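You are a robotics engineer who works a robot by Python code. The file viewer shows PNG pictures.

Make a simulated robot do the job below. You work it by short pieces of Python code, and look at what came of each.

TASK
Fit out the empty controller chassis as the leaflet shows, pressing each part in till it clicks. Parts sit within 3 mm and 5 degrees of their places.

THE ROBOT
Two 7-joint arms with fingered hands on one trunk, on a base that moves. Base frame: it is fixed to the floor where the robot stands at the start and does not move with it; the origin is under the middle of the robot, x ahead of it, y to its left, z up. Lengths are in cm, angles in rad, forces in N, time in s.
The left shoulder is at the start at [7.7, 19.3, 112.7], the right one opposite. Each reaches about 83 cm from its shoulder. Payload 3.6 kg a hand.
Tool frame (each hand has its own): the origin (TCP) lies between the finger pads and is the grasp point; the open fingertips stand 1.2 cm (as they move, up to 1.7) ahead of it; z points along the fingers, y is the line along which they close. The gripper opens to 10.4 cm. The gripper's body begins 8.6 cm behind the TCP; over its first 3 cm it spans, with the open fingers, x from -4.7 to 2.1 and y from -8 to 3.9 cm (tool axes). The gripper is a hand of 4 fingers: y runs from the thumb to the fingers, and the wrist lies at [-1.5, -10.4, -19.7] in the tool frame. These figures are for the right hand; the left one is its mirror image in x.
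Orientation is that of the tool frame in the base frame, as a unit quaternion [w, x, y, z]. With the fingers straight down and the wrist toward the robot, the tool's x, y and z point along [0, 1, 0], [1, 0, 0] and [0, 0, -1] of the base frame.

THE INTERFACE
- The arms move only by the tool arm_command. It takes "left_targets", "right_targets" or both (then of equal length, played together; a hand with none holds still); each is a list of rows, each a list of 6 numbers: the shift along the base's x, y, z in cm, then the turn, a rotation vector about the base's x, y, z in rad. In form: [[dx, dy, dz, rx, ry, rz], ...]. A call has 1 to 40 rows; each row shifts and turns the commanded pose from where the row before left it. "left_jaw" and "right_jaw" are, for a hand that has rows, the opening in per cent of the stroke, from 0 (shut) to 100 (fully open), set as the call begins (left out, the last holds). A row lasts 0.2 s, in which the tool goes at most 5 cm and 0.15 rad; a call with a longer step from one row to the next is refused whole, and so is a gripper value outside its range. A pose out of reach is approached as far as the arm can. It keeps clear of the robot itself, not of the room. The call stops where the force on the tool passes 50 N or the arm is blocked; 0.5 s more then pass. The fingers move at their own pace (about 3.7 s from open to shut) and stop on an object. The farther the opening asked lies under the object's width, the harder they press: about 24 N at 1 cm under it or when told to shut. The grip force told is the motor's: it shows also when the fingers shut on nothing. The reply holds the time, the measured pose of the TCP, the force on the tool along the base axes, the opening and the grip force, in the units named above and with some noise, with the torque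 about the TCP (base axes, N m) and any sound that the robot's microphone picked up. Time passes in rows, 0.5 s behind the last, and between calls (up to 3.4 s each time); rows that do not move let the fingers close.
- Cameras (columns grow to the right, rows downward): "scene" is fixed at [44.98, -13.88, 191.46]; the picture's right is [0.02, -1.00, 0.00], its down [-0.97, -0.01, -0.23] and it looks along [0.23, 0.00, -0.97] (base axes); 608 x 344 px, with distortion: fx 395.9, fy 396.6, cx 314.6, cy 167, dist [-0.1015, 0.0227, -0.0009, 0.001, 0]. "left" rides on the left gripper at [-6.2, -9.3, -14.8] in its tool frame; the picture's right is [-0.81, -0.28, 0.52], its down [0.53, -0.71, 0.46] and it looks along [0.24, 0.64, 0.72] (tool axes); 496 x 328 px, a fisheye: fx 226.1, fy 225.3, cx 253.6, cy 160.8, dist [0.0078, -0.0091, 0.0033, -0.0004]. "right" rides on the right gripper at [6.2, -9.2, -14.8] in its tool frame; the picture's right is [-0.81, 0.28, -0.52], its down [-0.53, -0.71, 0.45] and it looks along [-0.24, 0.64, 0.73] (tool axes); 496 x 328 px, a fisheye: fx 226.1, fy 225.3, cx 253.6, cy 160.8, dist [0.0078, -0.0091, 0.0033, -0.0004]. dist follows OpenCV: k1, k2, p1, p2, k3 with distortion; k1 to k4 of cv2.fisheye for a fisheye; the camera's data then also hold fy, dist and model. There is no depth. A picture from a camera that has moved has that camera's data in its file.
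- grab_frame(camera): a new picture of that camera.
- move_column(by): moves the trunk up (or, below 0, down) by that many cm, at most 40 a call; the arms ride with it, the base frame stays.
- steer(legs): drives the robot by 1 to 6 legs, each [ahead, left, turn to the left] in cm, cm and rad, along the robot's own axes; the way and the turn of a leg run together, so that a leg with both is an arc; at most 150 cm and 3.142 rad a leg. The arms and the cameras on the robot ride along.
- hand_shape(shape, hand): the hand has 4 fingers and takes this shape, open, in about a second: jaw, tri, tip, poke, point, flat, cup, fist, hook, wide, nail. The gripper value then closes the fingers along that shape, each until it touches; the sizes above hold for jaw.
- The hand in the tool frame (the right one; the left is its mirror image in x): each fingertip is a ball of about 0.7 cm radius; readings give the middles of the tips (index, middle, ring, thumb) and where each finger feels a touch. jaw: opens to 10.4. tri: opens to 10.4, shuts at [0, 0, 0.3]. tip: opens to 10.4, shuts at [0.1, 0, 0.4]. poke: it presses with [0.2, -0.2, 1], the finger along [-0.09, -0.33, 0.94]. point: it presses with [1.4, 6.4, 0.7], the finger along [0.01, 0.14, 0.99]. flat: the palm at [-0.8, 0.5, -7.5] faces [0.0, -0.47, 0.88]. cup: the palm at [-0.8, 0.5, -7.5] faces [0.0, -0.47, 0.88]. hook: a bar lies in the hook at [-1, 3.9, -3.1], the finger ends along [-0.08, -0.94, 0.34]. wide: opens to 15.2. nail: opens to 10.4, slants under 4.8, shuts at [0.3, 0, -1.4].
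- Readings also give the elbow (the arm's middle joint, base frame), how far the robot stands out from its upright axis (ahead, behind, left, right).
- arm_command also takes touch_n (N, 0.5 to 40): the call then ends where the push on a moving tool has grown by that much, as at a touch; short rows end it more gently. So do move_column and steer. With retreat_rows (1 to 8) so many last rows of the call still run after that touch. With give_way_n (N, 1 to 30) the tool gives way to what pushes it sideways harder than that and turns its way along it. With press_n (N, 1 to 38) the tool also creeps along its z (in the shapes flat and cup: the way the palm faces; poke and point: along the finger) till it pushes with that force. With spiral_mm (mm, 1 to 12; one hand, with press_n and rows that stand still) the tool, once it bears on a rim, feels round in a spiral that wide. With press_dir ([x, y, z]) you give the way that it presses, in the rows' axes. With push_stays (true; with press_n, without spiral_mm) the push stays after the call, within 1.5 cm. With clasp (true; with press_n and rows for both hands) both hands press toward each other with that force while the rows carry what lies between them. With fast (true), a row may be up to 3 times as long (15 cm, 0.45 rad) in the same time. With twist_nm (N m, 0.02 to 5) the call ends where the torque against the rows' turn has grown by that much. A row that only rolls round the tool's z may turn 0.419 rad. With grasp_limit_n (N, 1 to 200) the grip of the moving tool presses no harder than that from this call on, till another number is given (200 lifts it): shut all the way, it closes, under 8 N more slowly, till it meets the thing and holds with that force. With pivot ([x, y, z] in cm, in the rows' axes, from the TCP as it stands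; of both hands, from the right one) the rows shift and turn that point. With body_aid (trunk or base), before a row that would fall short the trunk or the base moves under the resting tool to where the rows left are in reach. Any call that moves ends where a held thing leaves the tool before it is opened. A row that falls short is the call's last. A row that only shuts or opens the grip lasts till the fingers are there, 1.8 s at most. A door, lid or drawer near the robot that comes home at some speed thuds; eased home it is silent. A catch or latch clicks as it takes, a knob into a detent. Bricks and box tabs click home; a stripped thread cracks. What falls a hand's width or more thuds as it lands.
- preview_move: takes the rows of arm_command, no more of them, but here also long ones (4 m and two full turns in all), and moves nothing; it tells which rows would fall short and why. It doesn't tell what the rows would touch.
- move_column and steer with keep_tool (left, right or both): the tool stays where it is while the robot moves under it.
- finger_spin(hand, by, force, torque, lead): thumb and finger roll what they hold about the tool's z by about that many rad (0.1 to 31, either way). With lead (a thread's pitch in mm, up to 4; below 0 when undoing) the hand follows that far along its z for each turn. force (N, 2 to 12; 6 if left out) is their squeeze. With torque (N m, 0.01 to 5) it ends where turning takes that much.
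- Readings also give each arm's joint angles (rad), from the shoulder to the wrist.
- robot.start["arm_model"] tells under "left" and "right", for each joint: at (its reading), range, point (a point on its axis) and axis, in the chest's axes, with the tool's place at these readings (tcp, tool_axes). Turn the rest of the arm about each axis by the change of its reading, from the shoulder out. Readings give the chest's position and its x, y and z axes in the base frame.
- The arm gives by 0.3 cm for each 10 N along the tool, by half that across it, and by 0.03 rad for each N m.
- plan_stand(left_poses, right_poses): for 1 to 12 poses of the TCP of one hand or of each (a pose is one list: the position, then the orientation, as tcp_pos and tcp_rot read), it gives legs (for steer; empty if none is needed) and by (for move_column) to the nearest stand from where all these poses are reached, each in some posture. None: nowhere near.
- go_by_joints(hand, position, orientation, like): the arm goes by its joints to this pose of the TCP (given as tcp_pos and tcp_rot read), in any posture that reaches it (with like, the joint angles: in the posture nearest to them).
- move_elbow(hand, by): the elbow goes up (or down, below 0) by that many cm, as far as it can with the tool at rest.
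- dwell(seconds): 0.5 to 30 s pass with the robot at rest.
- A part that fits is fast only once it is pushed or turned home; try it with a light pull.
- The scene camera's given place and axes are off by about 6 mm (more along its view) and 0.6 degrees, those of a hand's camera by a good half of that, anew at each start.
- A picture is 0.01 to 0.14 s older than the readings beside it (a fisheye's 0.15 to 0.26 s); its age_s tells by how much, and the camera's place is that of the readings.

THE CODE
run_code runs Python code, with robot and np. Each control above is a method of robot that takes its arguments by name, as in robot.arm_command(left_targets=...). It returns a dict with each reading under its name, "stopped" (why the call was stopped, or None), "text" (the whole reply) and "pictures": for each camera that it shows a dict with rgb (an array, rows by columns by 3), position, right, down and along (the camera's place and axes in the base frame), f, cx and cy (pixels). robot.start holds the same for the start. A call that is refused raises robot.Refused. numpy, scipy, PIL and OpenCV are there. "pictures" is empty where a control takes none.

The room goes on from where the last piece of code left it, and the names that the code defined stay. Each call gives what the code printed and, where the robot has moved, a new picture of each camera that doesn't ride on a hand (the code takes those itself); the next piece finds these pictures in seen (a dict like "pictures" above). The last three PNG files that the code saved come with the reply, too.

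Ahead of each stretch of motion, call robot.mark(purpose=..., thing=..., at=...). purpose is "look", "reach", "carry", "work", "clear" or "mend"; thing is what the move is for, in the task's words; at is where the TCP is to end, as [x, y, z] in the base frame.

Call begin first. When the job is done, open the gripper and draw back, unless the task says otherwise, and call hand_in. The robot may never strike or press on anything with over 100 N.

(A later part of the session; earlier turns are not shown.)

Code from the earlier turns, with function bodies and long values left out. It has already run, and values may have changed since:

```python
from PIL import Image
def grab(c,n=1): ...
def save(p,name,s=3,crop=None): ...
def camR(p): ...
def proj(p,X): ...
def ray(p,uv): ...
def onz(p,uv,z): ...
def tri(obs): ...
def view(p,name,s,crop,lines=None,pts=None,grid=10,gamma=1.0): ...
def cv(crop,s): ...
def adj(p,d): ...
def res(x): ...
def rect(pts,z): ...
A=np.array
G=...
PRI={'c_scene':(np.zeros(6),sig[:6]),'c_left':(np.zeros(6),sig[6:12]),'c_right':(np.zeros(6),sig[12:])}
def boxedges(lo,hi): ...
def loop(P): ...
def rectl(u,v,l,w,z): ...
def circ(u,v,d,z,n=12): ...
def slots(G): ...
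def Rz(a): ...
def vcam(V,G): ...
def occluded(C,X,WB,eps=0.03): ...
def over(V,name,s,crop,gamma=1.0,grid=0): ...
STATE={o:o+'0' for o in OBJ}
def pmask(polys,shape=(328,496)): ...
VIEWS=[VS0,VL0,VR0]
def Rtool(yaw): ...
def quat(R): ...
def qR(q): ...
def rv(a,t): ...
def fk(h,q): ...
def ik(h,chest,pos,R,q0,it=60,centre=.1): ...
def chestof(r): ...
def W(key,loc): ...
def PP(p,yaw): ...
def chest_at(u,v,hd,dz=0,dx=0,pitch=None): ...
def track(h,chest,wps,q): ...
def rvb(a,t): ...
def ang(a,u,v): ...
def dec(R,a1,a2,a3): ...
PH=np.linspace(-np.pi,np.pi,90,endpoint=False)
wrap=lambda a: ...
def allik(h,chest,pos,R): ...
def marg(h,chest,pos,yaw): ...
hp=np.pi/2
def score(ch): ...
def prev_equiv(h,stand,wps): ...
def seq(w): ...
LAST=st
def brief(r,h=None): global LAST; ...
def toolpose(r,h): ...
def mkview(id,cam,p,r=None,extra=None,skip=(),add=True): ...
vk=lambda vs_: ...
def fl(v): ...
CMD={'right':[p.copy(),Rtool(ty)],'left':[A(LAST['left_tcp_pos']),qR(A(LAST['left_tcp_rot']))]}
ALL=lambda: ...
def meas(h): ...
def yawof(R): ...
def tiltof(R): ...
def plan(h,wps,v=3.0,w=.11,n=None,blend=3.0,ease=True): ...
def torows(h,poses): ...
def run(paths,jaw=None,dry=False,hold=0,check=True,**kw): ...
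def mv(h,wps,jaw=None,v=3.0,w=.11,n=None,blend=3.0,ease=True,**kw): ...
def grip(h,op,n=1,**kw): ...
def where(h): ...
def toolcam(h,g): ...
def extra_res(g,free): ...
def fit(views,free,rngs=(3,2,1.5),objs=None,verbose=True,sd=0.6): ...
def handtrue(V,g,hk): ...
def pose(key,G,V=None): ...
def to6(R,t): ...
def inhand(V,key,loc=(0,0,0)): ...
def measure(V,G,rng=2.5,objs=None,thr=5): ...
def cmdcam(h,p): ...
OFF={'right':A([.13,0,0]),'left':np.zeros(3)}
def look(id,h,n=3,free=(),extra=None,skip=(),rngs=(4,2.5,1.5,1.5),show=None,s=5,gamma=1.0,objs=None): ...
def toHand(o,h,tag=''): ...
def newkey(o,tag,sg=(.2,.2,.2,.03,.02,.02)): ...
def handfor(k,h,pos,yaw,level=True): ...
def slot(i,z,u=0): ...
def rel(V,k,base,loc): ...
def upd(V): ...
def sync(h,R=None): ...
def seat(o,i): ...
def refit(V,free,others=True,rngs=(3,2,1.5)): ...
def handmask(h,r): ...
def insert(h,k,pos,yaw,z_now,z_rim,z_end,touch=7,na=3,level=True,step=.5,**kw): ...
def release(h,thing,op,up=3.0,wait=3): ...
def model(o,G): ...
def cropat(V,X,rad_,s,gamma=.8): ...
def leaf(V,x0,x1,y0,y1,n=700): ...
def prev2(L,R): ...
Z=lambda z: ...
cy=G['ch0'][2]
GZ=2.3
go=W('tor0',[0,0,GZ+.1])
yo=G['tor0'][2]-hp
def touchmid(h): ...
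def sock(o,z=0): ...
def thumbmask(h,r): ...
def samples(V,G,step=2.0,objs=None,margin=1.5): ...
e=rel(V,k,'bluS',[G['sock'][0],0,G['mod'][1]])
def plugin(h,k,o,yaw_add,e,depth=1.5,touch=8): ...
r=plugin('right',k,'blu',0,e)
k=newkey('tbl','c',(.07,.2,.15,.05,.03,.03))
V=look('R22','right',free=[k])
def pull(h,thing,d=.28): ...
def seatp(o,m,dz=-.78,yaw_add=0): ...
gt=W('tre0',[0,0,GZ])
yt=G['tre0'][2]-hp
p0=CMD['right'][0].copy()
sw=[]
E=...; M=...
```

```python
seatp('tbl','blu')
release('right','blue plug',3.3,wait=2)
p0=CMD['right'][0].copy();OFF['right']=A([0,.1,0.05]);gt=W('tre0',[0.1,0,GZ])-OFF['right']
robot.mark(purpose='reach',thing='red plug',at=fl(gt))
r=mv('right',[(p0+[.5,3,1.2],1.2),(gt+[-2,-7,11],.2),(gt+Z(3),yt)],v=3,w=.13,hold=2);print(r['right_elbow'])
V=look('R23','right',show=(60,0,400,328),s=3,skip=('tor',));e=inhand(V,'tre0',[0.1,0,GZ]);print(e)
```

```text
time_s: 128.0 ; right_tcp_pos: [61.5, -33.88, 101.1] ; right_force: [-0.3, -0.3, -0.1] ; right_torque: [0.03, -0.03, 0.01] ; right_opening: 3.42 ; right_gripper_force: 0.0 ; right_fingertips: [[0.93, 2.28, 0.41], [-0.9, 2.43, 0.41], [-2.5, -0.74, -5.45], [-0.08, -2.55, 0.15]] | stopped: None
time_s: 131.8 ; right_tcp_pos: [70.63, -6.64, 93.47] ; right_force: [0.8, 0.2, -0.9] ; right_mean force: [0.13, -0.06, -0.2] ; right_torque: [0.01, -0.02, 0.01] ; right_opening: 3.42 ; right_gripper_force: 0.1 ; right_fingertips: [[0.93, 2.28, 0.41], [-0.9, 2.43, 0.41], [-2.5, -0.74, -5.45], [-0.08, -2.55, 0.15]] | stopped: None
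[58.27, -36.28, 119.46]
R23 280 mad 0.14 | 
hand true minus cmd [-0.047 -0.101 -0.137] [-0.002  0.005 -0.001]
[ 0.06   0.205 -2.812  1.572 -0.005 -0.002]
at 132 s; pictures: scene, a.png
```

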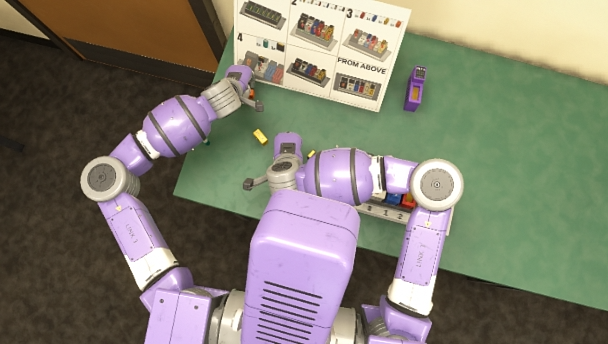

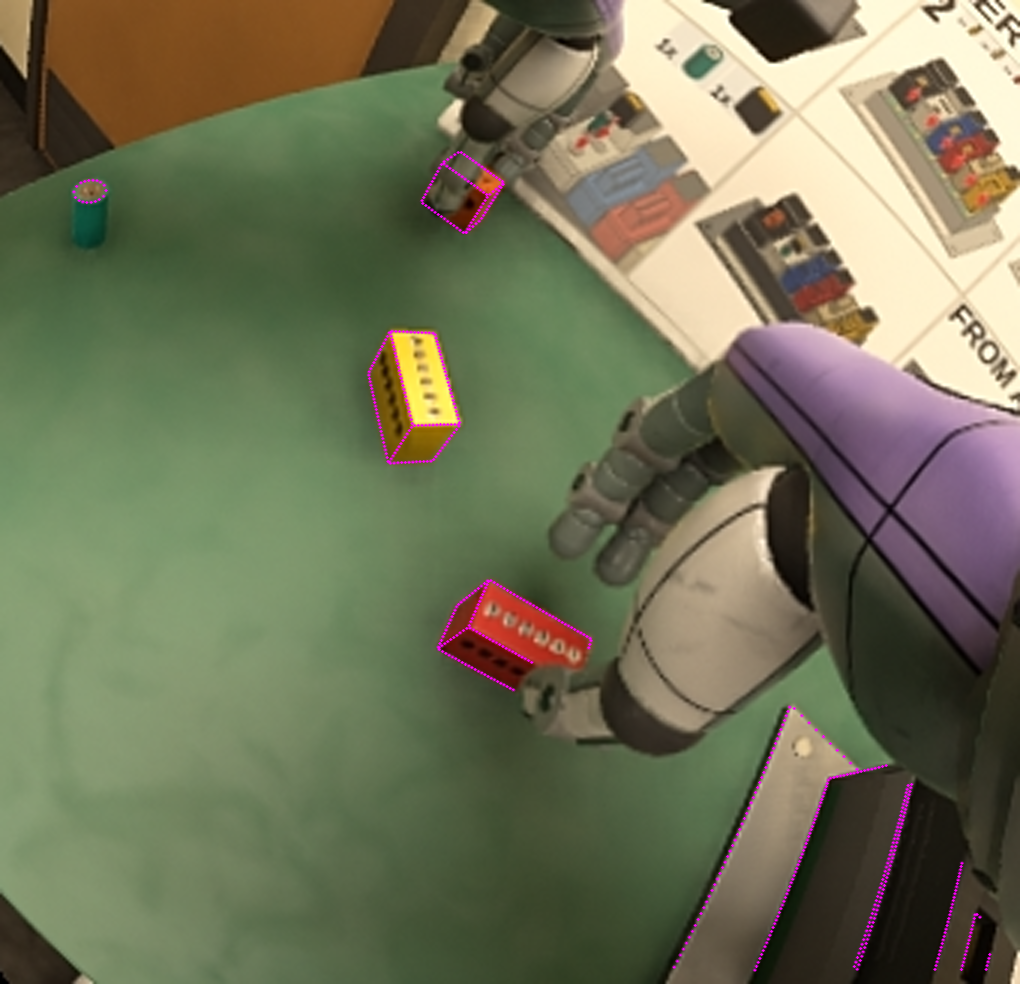

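```python
tg=CMD['right'][0]+Rz(yt)@[e[0]+.08,e[1],e[2]+.05]
r=mv('right',[(tg,yt)],jaw=3.0,n=4)
r=grip('right',.6,n=5)
k=toHand('tre','right');G[k][0]=touchmid('right');PRI[k]=(G[k].copy(),A([.07,.2,.06,.05,.03,.03]))
V=look('R24','right',free=[k],rngs=(3,2,1.5),skip=('tor',));over(V,'b.png',7,(200,160,300,250));VIEWS.pop()
assert r['right_gripper_force']>10
OFF['right']=A([0.04,0.13,0])
sp,sy=sock('red',1.3)
p1,R1_=handfor(k,'right',sp,sy+np.pi,level=False);p0=CMD['right'][0].copy()
robot.mark(purpose='carry',thing='red plug',at=fl(p1-[0,0,2]))
r=mv('right',[(p0+[0,0,5],None),(p0+[-2,-8,12],yt+.35),(p1+Rz(cy)@[-.2,0,2.7],R1_),(p1,R1_)],v=2.6,w=.13,hold=2,blend=1.6);print(r['right_elbow'])
k=newkey('tre','b',(.07,.2,.15,.05,.03,.03));PRI[k][0][0]=touchmid('right')
V=look('R25','right',free=[k,'tblS'],skip=('tor',));e=rel(V,k,'redS',[G['sock'][0],0,G['mod'][1]]);print(e);over(V,'a.png',8,(170,140,310,290),.7)
```

```text
time_s: 132.9 ; right_tcp_pos: [70.59, -6.43, 90.55] ; right_force: [-0.6, 0.5, -0.9] ; right_torque: [0.05, -0.04, 0.0] ; right_opening: 2.77 ; right_gripper_force: 0.0 ; right_fingertips: [[0.94, 2.24, 0.36], [-0.89, 2.23, 0.39], [-2.5, -0.74, -5.45], [-0.04, -2.34, 0.32]] | stopped: None
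time_s: 134.7 ; right_tcp_pos: [70.57, -6.42, 90.56] ; right_force: [-0.2, 0.5, 0.2] ; right_mean force: [-0.16, 0.06, 0.11] ; right_torque: [0.01, -0.01, -0.03] ; right_opening: 1.33 ; right_gripper_force: 17.9 ; right_fingertips: [[0.78, 1.46, 0.36], [-0.84, 1.38, 0.4], [-2.52, -0.51, -6.59], [0.03, -1.24, 0.18]] ; right_touch: [[0.77, 1.03, 0.4], [-0.82, 0.95, 0.38], -, [0.11, -0.81, 0.32]] | stopped: None
R24 269 mad 0.07 | 
tre@r [ 0.095 -0.224 -2.349  1.562  0.037  0.015] +- [0.036 0.024 0.05  0.014 0.01  0.01 ]
hand true minus cmd [-0.085 -0.026 -0.149] [-0.001  0.004  0.   ]
time_s: 139.0 ; right_tcp_pos: [60.22, -37.7, 100.0] ; right_force: [0.0, 0.8, 0.2] ; right_mean force: [-0.2, -0.13, -0.47] ; right_torque: [-0.02, 0.05, 0.02] ; right_opening: 1.27 ; right_gripper_force: 16.3 ; right_fingertips: [[0.89, 1.44, 0.39], [-0.84, 1.38, 0.4], [-2.49, -0.4, -6.55], [-0.02, -1.26, 0.35]] ; right_touch: [[0.84, 1.0, 0.36], [-0.77, 0.9, 0.37], -, [0.0, -0.87, 0.25]] | stopped: None
[32.69, -59.29, 114.48]
R25 1047 mad 0.17 | 
treb@r [ 0.048 -0.191 -2.33   1.574  0.034  0.015] +- [0.05  0.028 0.08  0.013 0.011 0.009]
tblS [ 61.564 -33.755  95.544  -0.266  -0.005   0.005] +- [0.061 0.08  0.132 0.017 0.019 0.016]
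hand true minus cmd [-0.032 -0.025 -0.005] [-0.002  0.002 -0.003]
[-0.064 -0.222  1.315 -3.132  0.037  0.009]
at 139 s; pictures: scene, b.png, a.png
```

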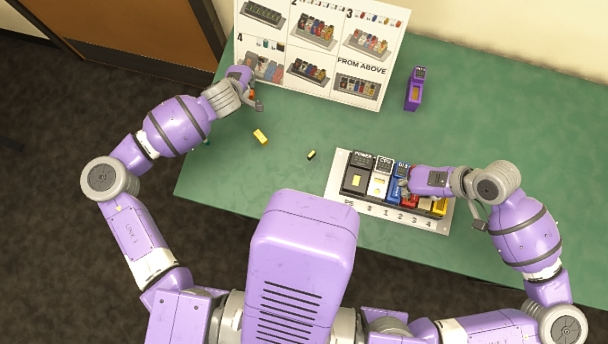

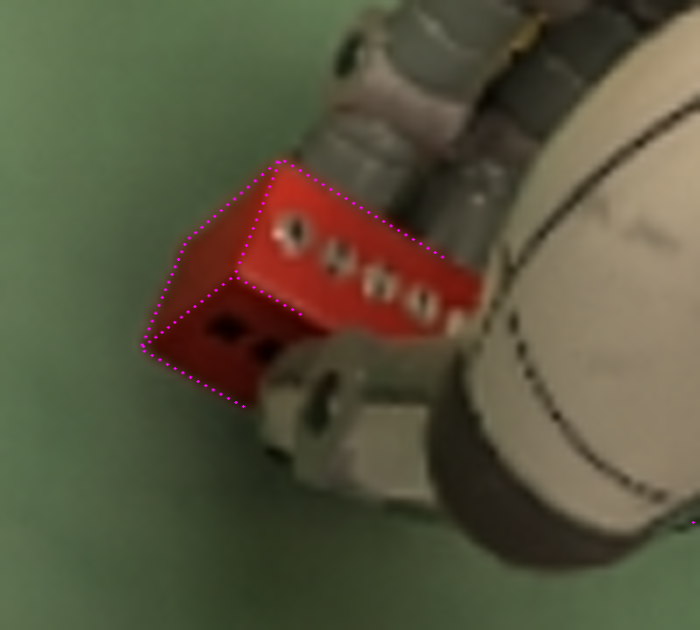

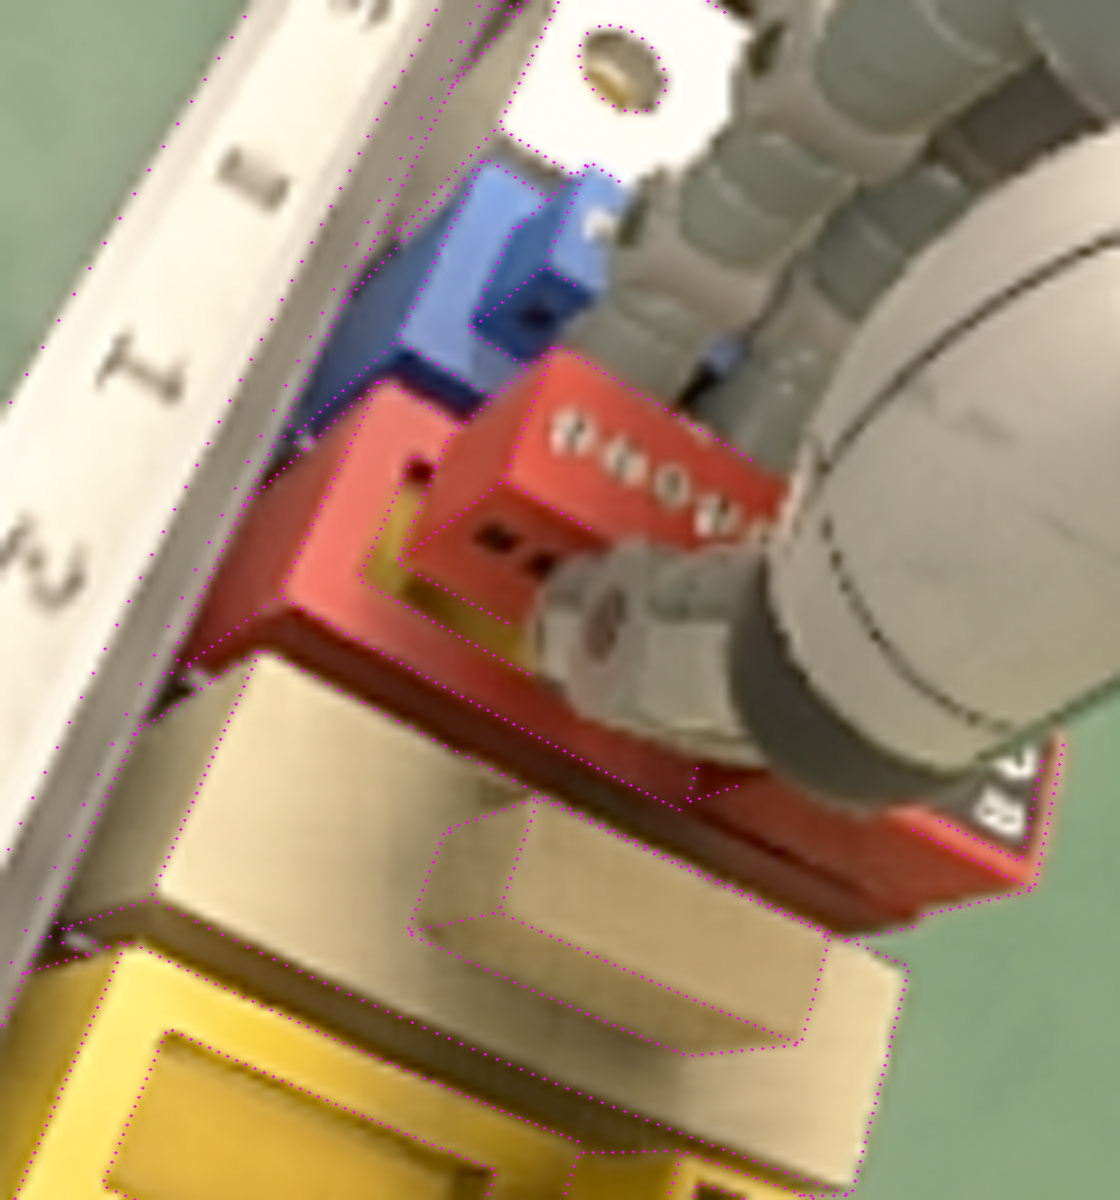

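```python
G[k][4]*=.6;G[k][0]-=.02
robot.mark(purpose='work',thing='red plug',at=fl(handfor(k,'right',sock('red',-.8)[0],sy+np.pi)[0]))
r=plugin('right',k,'red',np.pi,e)
k=newkey('tre','c',(.07,.2,.15,.05,.03,.03));PRI[k][0][0]=touchmid('right')
V=look('R26','right',free=[k],skip=('tor',));print(rel(V,k,'redS',[G['sock'][0],0,G['mod'][1]]));over(V,'a.png',8,(185,170,295,265),.65);VIEWS.pop()
if 'snap' in r['text']: f=pull('right','red plug')
```

```text
time_s: 141.4 ; right_tcp_pos: [60.47, -37.57, 98.4] ; right_force: [-0.9, -1.4, 1.7] ; right_torque: [-0.03, -0.01, 0.03] ; right_opening: 1.34 ; right_gripper_force: 17.4 ; right_fingertips: [[0.89, 1.44, 0.39], [-0.84, 1.38, 0.4], [-2.49, -0.4, -6.55], [0.13, -1.24, 0.32]] ; right_touch: [[0.96, 1.0, 0.43], [-0.79, 0.99, 0.3], -, [0.13, -0.94, 0.21]] ; stopped in row 9 (right hand): the force on the tool changed by as much as was asked; the commanded pose now lies on the row's line, as far along as the tool got | stopped: stopped in row 9 (right hand): the force on the tool changed by as much as was asked; the commanded pose now lies on the row's line, as far along as the tool got
part bottom below rim by 0.12
R26 1023 mad 0.19 | 
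trec@r [ 0.037 -0.179 -2.334  1.576  0.043  0.015] +- [0.06  0.039 0.081 0.014 0.015 0.013]
hand true minus cmd [ 0.047  0.022 -0.141] [ 0.005 -0.004  0.   ]
[ 0.044  0.106 -0.262 -3.139  0.017 -0.002]
at 141 s; pictures: scene, a.png
```

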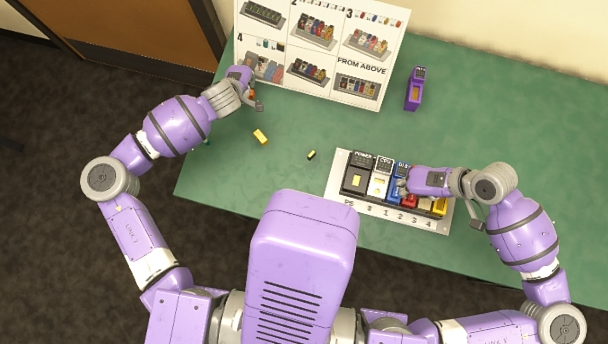

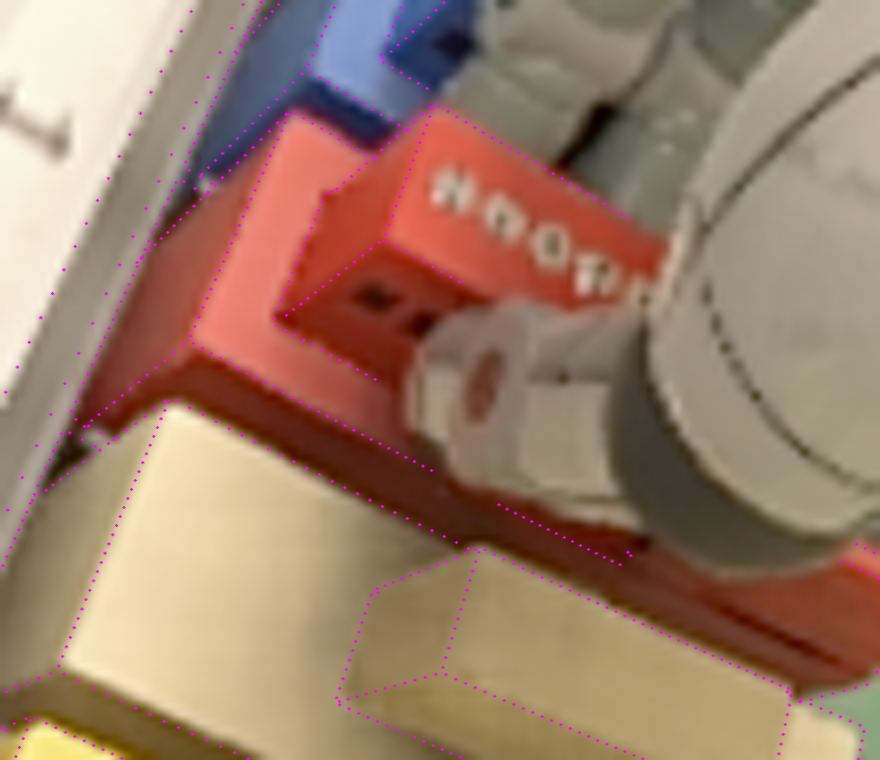

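```python
p=CMD['right'][0]+Rz(cy)@[-.05,-.11,0];R_=CMD['right'][1];z0=p[2]
r=run({'right':[(p+Z(z),R_) for z in(0.05,-.1,-.3,-.5,-.7,-.9,-1.1,-1.3)]},touch_n=9);print(sync('right',R_)[2]-z0)
k=newkey('tre','d',(.07,.2,.15,.05,.03,.03));PRI[k][0][0]=touchmid('right')
V=look('R27','right',free=[k],skip=('tor',));print(rel(V,k,'redS',[G['sock'][0],0,G['mod'][1]]));over(V,'a.png',8,(185,170,295,265),.65);VIEWS.pop()
if 'snap' in r['text']: f=pull('right','red plug')
```

```text
time_s: 143.0 ; right_tcp_pos: [60.5, -37.48, 98.42] ; right_force: [0.0, -0.4, 3.0] ; right_torque: [0.06, -0.04, 0.01] ; right_opening: 1.34 ; right_gripper_force: 17.1 ; right_fingertips: [[0.89, 1.44, 0.39], [-0.84, 1.38, 0.4], [-2.49, -0.4, -6.55], [0.13, -1.24, 0.32]] ; right_touch: [[0.94, 0.97, 0.45], [-0.76, 0.87, 0.35], -, [0.11, -0.86, 0.29]] ; stopped in row 5 (right hand): the force on the tool changed by as much as was asked; the commanded pose now lies on the row's line, as far along as the tool got | stopped: stopped in row 5 (right hand): the force on the tool changed by as much as was asked; the commanded pose now lies on the row's line, as far along as the tool got
-0.06999999999999318
R27 1048 mad 0.21 | 
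tred@r [ 0.029 -0.197 -2.335  1.576  0.049  0.022] +- [0.06  0.039 0.081 0.015 0.015 0.013]
hand true minus cmd [ 0.063  0.11  -0.098] [ 0.011 -0.002 -0.001]
[-0.006  0.088 -0.291 -3.14   0.018  0.002]
at 143 s; pictures: scene, a.png
```

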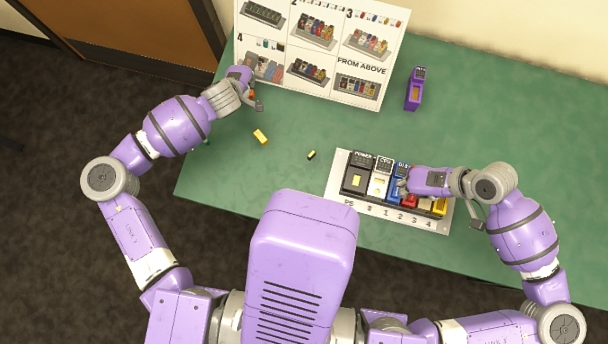

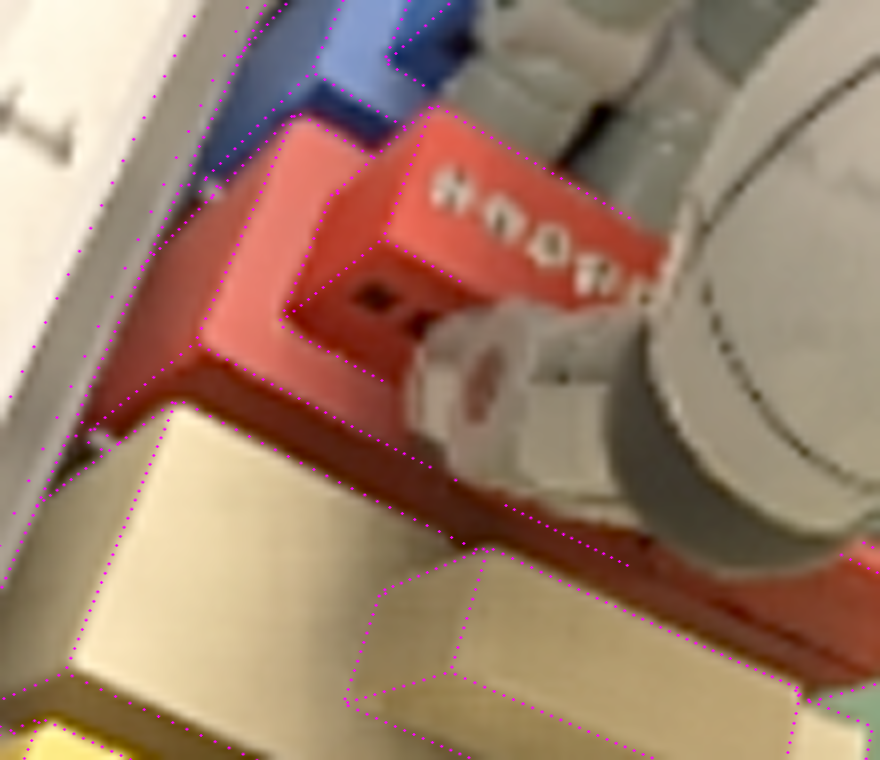

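```python
r=run({'right':[]},hold=4,check=False,press_n=15,spiral_mm=2);print(sync('right',R_)[2]-z0)
k=newkey('tre','e',(.07,.2,.25,.05,.03,.03));PRI[k][0][0]=touchmid('right')
V=look('R28','right',free=[k],skip=('tor',));print(rel(V,k,'redS',[G['sock'][0],0,G['mod'][1]]));over(V,'a.png',8,(185,170,295,265),.65);VIEWS.pop();
```

```text
time_s: 159.8 ; right_tcp_pos: [60.36, -37.33, 98.53] ; right_force: [0.6, -2.7, 5.3] ; right_mean force: [0.12, -0.96, 4.37] ; right_torque: [0.09, -0.1, 0.02] ; right_opening: 1.38 ; right_gripper_force: 18.6 ; right_fingertips: [[0.81, 1.39, 0.34], [-0.93, 1.37, 0.37], [-2.49, -0.4, -6.55], [-0.01, -1.36, 0.35]] ; right_touch: [[0.8, 0.99, 0.29], [-0.86, 0.89, 0.43], -, [0.01, -0.85, 0.31]] ; the right tool went since the first touch: [-0.08, 0.09, 0.02] | stopped: None
-0.17037855694501047
R28 1017 mad 0.18 | 
tree@r [ 0.044 -0.276 -2.346  1.58   0.04   0.017] +- [0.064 0.042 0.091 0.015 0.015 0.014]
hand true minus cmd [ 0.047 -0.048  0.039] [ 0.003 -0.003 -0.003]
[-0.042  0.11  -0.266 -3.139  0.016 -0.001]
at 160 s; pictures: scene, a.png
```

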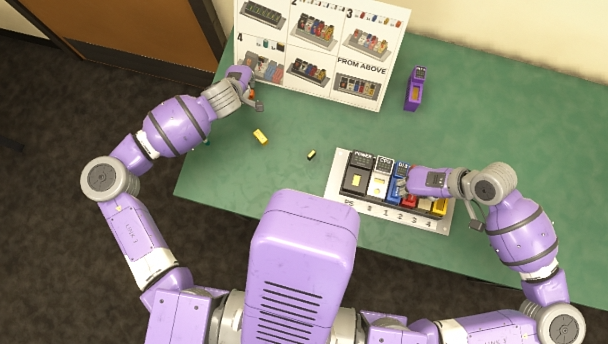

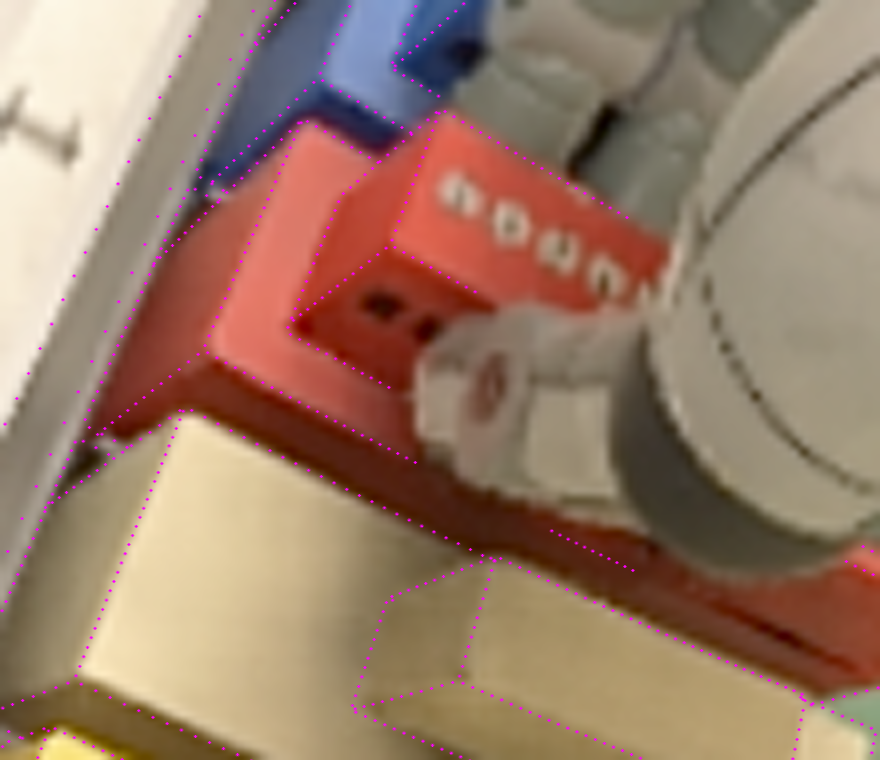

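```python
p0=CMD['right'][0].copy()
robot.mark(purpose='mend',thing='red plug',at=fl(p0+Z(1.9)))
r=run({'right':[(p0+Z(z),R_) for z in(.2,.25,.3,.7,1.4,1.9)]},{'right':2.3},hold=1,check=False)
seatp('tre','red',-.6);PRI['treS']=(G['treS'].copy(),A([.06,.06,.4,.02,.03,.03]))
V=look('R29','right',free=['treS'],skip=('tor',));print(rel(V,'treS','redS',[G['sock'][0],0,G['mod'][1]]));over(V,'a.png',8,(175,160,305,280),.65)
```

```text
time_s: 161.3 ; right_tcp_pos: [60.23, -37.26, 100.17] ; right_force: [0.3, 0.4, 0.1] ; right_torque: [-0.03, 0.02, -0.01] ; right_opening: 2.38 ; right_gripper_force: 0.1 ; right_fingertips: [[0.8, 1.82, 0.28], [-0.86, 1.97, 0.42], [-2.46, -0.65, -5.72], [-0.04, -1.91, 0.29]] | stopped: None
R29 961 mad 0.18 | 
treS [ 60.586 -37.475  95.78   -0.263  -0.011  -0.005] +- [0.046 0.051 0.183 0.018 0.025 0.019]
hand true minus cmd [-0.041  0.024 -0.327] [-0.002  0.004 -0.003]
[ 0.005  0.004 -0.5    0.004 -0.011  0.   ]
at 161 s; pictures: scene, a.png
```

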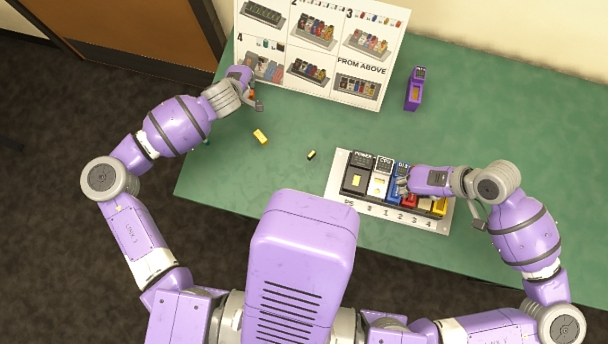

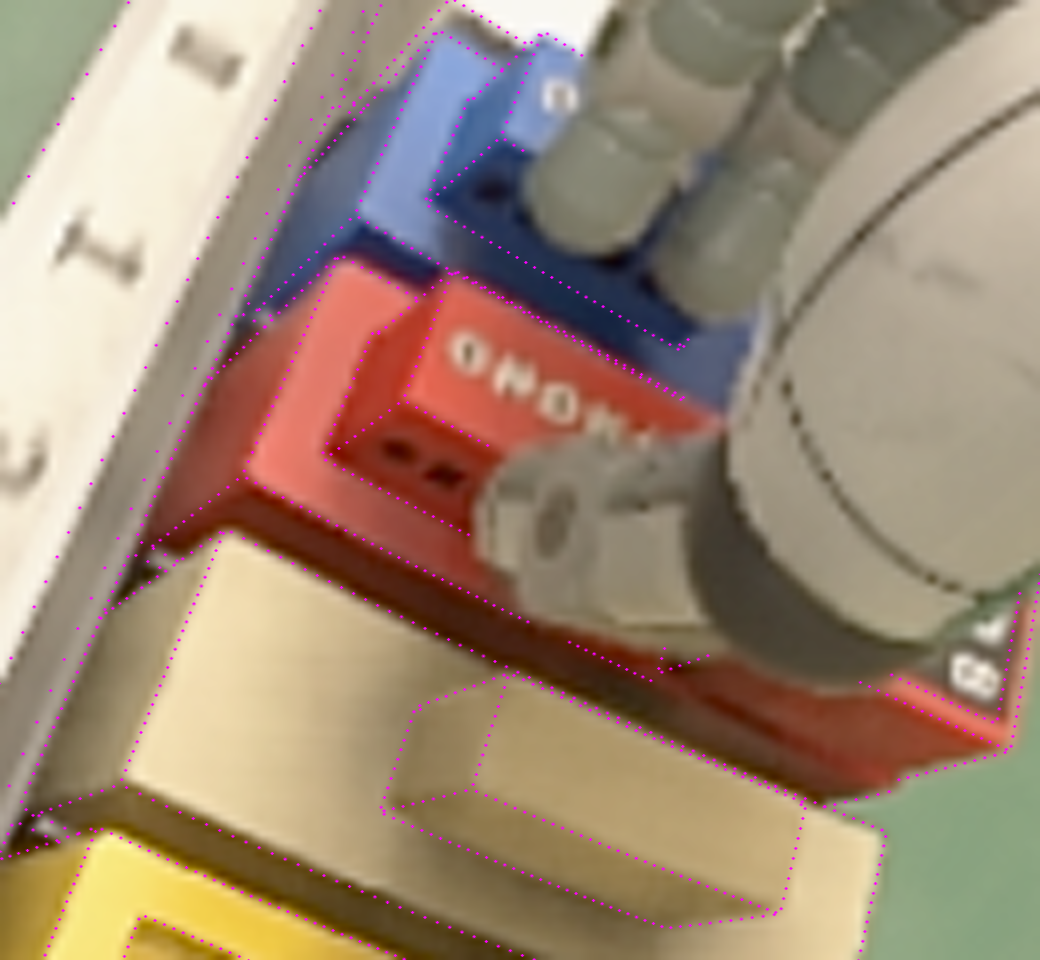

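```python
def pressTop(h,top,R_,n0=4,touch=10,jaw=0.,deep=1.0):
    p=A(top)+Z(1.0);p0=CMD[h][0];pa=np.r_[p[:2],min(p0[2],p[2]+.6)]
    path=plan(h,[(pa,R_)],n=n0,ease=False)+[(np.r_[p[:2],z],R_) for z in np.arange(pa[2]-.2,p[2]-deep-.01,-.2)]
    r=run({h:path},{h:jaw},touch_n=touch);sync(h,R_);print('pressed to',round(CMD[h][0][2]-p[2],2));return r
top=W('treS',[0,0,G['term'][2]])
robot.mark(purpose='work',thing='red plug',at=fl(top+Z(.75)))
r=pressTop('right',top,Rtool(cy+hp))
V=look('R30','right',skip=('tor','tre'));over(V,'a.png',8,(175,160,305,280),.65);VIEWS.pop();
```

```text
time_s: 163.8 ; right_tcp_pos: [60.49, -37.34, 99.51] ; right_force: [-1.0, 0.4, 0.5] ; right_torque: [0.01, 0.01, 0.0] ; right_opening: 0.0 ; right_gripper_force: 8.6 ; right_fingertips: [[0.86, 0.48, 0.37], [-0.89, 0.26, 0.36], [-2.5, -0.56, -5.96], [0.03, -0.32, 0.32]] ; heard: snap ; stopped in row 10 (right hand): the force on the tool changed by as much as was asked; the commanded pose now lies on the row's line, as far along as the tool got | stopped: stopped in row 10 (right hand): the force on the tool changed by as much as was asked; the commanded pose now lies on the row's line, as far along as the tool got
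pressed to 0.06
R30 1010 mad 0.18 | 
hand true minus cmd [-0.012  0.071 -0.059] [-0.003  0.004 -0.003]
at 164 s; pictures: scene, a.png
```

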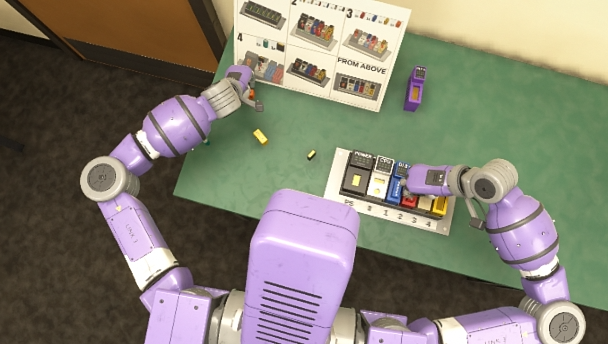

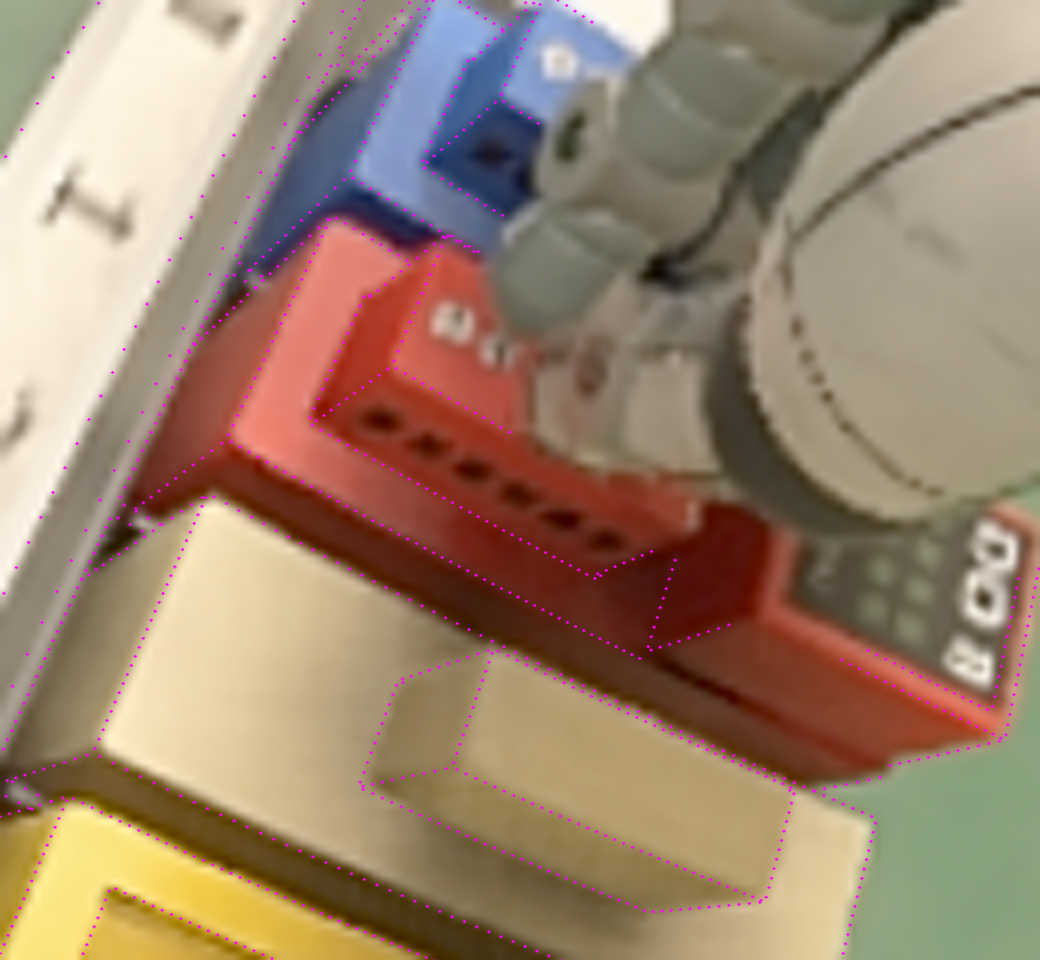

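```python
VL=look('L15','left',show=(200,140,320,260),s=8);e=inhand(VL,'tor0',[0,0,GZ]);print(e)
rest=A([56,-62,105.]);yl=cy-hp
gy=W('tye0',[0,0,GZ]);yy=G['tye0'][2]-hp
Lw=[(go+Z(12),yo),(sock('pw',6.5)[0],yl),(sock('pw',1.5)[0],yl),(gy+Z(12),yy),(gy,yy),(gy+Z(12),yy),(sock('yel',6.5)[0],yl),(sock('yel',1.5)[0],yl)]
prev2([None]+Lw,[(rest,.35)]+[None]*8)
```

```text
L15 118 mad 0.15 | 
hand true minus cmd [-0.023 -0.049  0.07 ] [ 0.006  0.005 -0.001]
[ 0.02   0.05  -0.17   1.572 -0.005  0.006]
every row is in reach
at 164 s; pictures: scene, a.png
```

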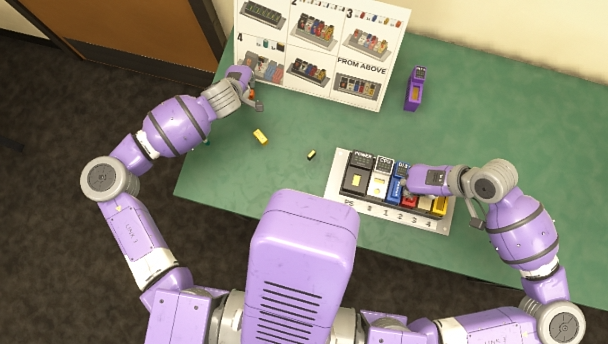

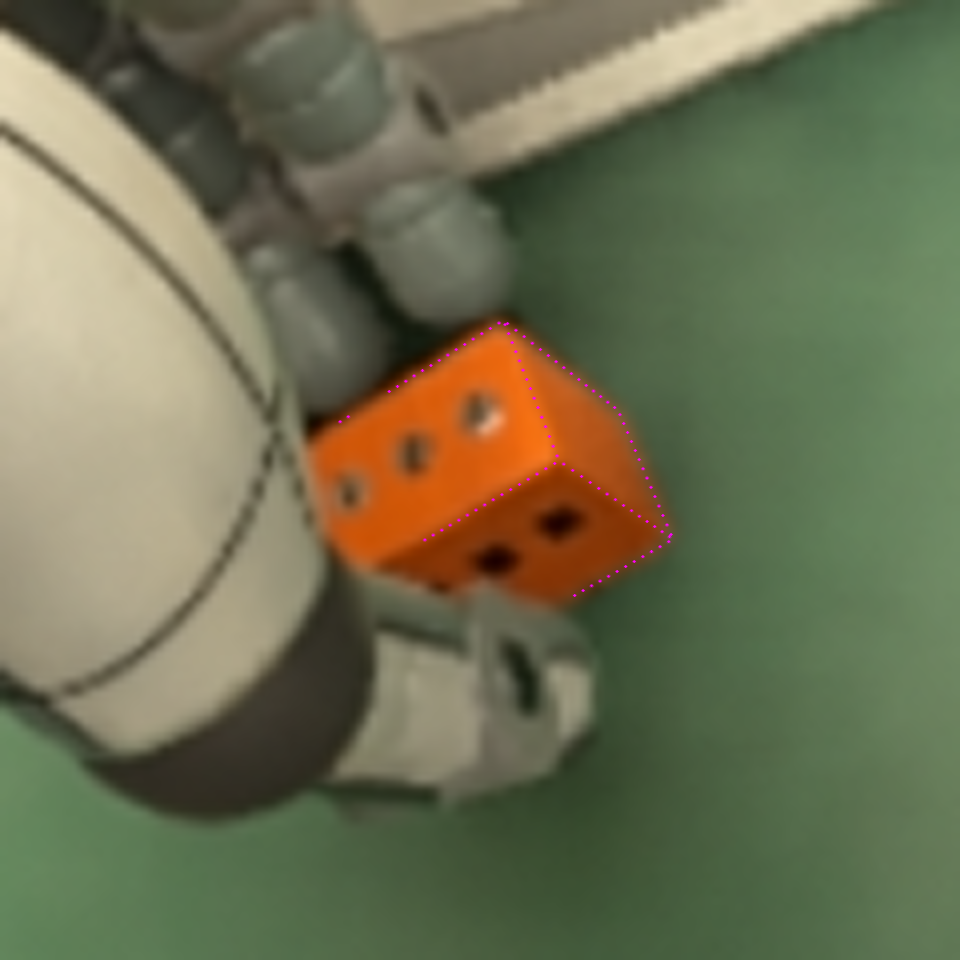

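```python
G['sockP']=A([-1.97,2.88,1.86]);VV={v['id']:v for v in VIEWS}
ims=[]
for i in('R16','L13','L9'):
    v=VV[i];R_,t_=pose(v['state']['pw'],G,v);c=proj(vcam(v,G),R_@[-1.97,0,6.46]+t_)[0].astype(int);ims.append(over(v,None,8,(c[0]-28,c[1]-28,c[0]+28,c[1]+28),.5))
Image.fromarray(np.hstack(ims)).save('c.png')
robot.mark(purpose='clear',thing='red plug',at=fl(rest))
pr=plan('right',[(CMD['right'][0]+Z(3.5),None),(rest,.35)],v=2.5)
r=run({'right':pr,'left':plan('left',[(CMD['left'][0]+Rz(yo)@[.06,.05,-.15],yo)],n=1)},{'right':10.4,'left':.6},hold=0)
k=toHand('tor','left');G[k][0]=touchmid('left');PRI[k]=(G[k].copy(),A([.07,.2,.06,.05,.03,.03]))
V=look('L16','left',free=[k],rngs=(3,2,1.5));over(V,'b.png',7,(210,155,310,245));VIEWS.pop()
assert r['left_gripper_force']>10
OFF['left']=A([0,-.05,0]);sp,sy=sock('pw',1.2)
p1,R1_=handfor(k,'left',sp,sy,level=False);p0=CMD['left'][0].copy()
robot.mark(purpose='carry',thing='orange plug',at=fl(p1-[0,0,2]))
r=mv('left',[(p0+[-.5,0,4],None),(p1+Rz(cy)@[0,7,3],yl+.3),(p1+Rz(cy)@[-.2,0,2.6],R1_),(p1,R1_)],v=2.6,w=.13,hold=2,blend=1.8);print(r['left_elbow'])
k=newkey('tor','b',(.07,.2,.15,.05,.03,.03));PRI[k][0][0]=touchmid('left')
V=look('L17','left',free=[k]);e=rel(V,k,'pwS',[G['sockP'][0],0,G['mod'][1]]);print(e);over(V,'a.png',4,(100,30,440,328),.7)
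```

```text
time_s: 167.0 ; left_tcp_pos: [89.52, 4.35, 90.45] ; left_force: [0.5, 0.1, 0.9] ; left_torque: [0.01, 0.02, 0.02] ; left_opening: 1.39 ; left_gripper_force: 19.2 ; left_fingertips: [[-0.9, 1.51, 0.34], [0.82, 1.44, 0.41], [2.48, -0.39, -6.66], [0.0, -1.29, 0.24]] ; left_touch: [[-0.92, 0.96, 0.35], [0.9, 0.97, 0.34], -, [-0.02, -0.78, 0.16]] ; right_tcp_pos: [56.02, -62.02, 104.99] ; right_force: [0.1, 0.0, 0.2] ; right_torque: [-0.01, -0.01, 0.0] ; right_opening: 9.55 ; right_gripper_force: 0.0 ; right_fingertips: [[0.85, 5.79, 0.36], [-0.75, 5.93, 0.36], [-2.49, -0.7, -5.64], [-0.03, -5.94, 0.04]] | stopped: None
L16 146 mad 0.15 | 
tor@l [ 0.011  0.008 -2.343  1.588  0.031  0.015] +- [0.034 0.022 0.05  0.012 0.011 0.011]
hand true minus cmd [-0.01  -0.052 -0.041] [ 0.005  0.005 -0.   ]
time_s: 173.5 ; left_tcp_pos: [64.03, -24.4, 99.76] ; left_force: [0.6, 0.1, -1.1] ; left_mean force: [0.19, -0.26, -0.1] ; left_torque: [0.01, -0.03, 0.02] ; left_opening: 1.46 ; left_gripper_force: 20.7 ; left_fingertips: [[-0.87, 1.35, 0.44], [1.02, 1.47, 0.31], [2.48, -0.39, -6.66], [0.0, -1.29, 0.24]] ; left_touch: [[-0.93, 0.97, 0.31], [1.04, 0.93, 0.28], -, [0.06, -0.84, 0.29]] | stopped: None
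[65.4, 13.51, 114.78]
L17 723 mad 0.18 | 
torb@l [ 0.019  0.043 -2.407  1.589  0.035  0.018] +- [0.052 0.028 0.079 0.011 0.013 0.011]
hand true minus cmd [ 0.001 -0.179  0.015] [ 0.001  0.005 -0.002]
[ 0.056 -0.135  1.15  -0.001  0.035  0.028]
at 175 s; pictures: scene, c.png, b.png, a.png
```

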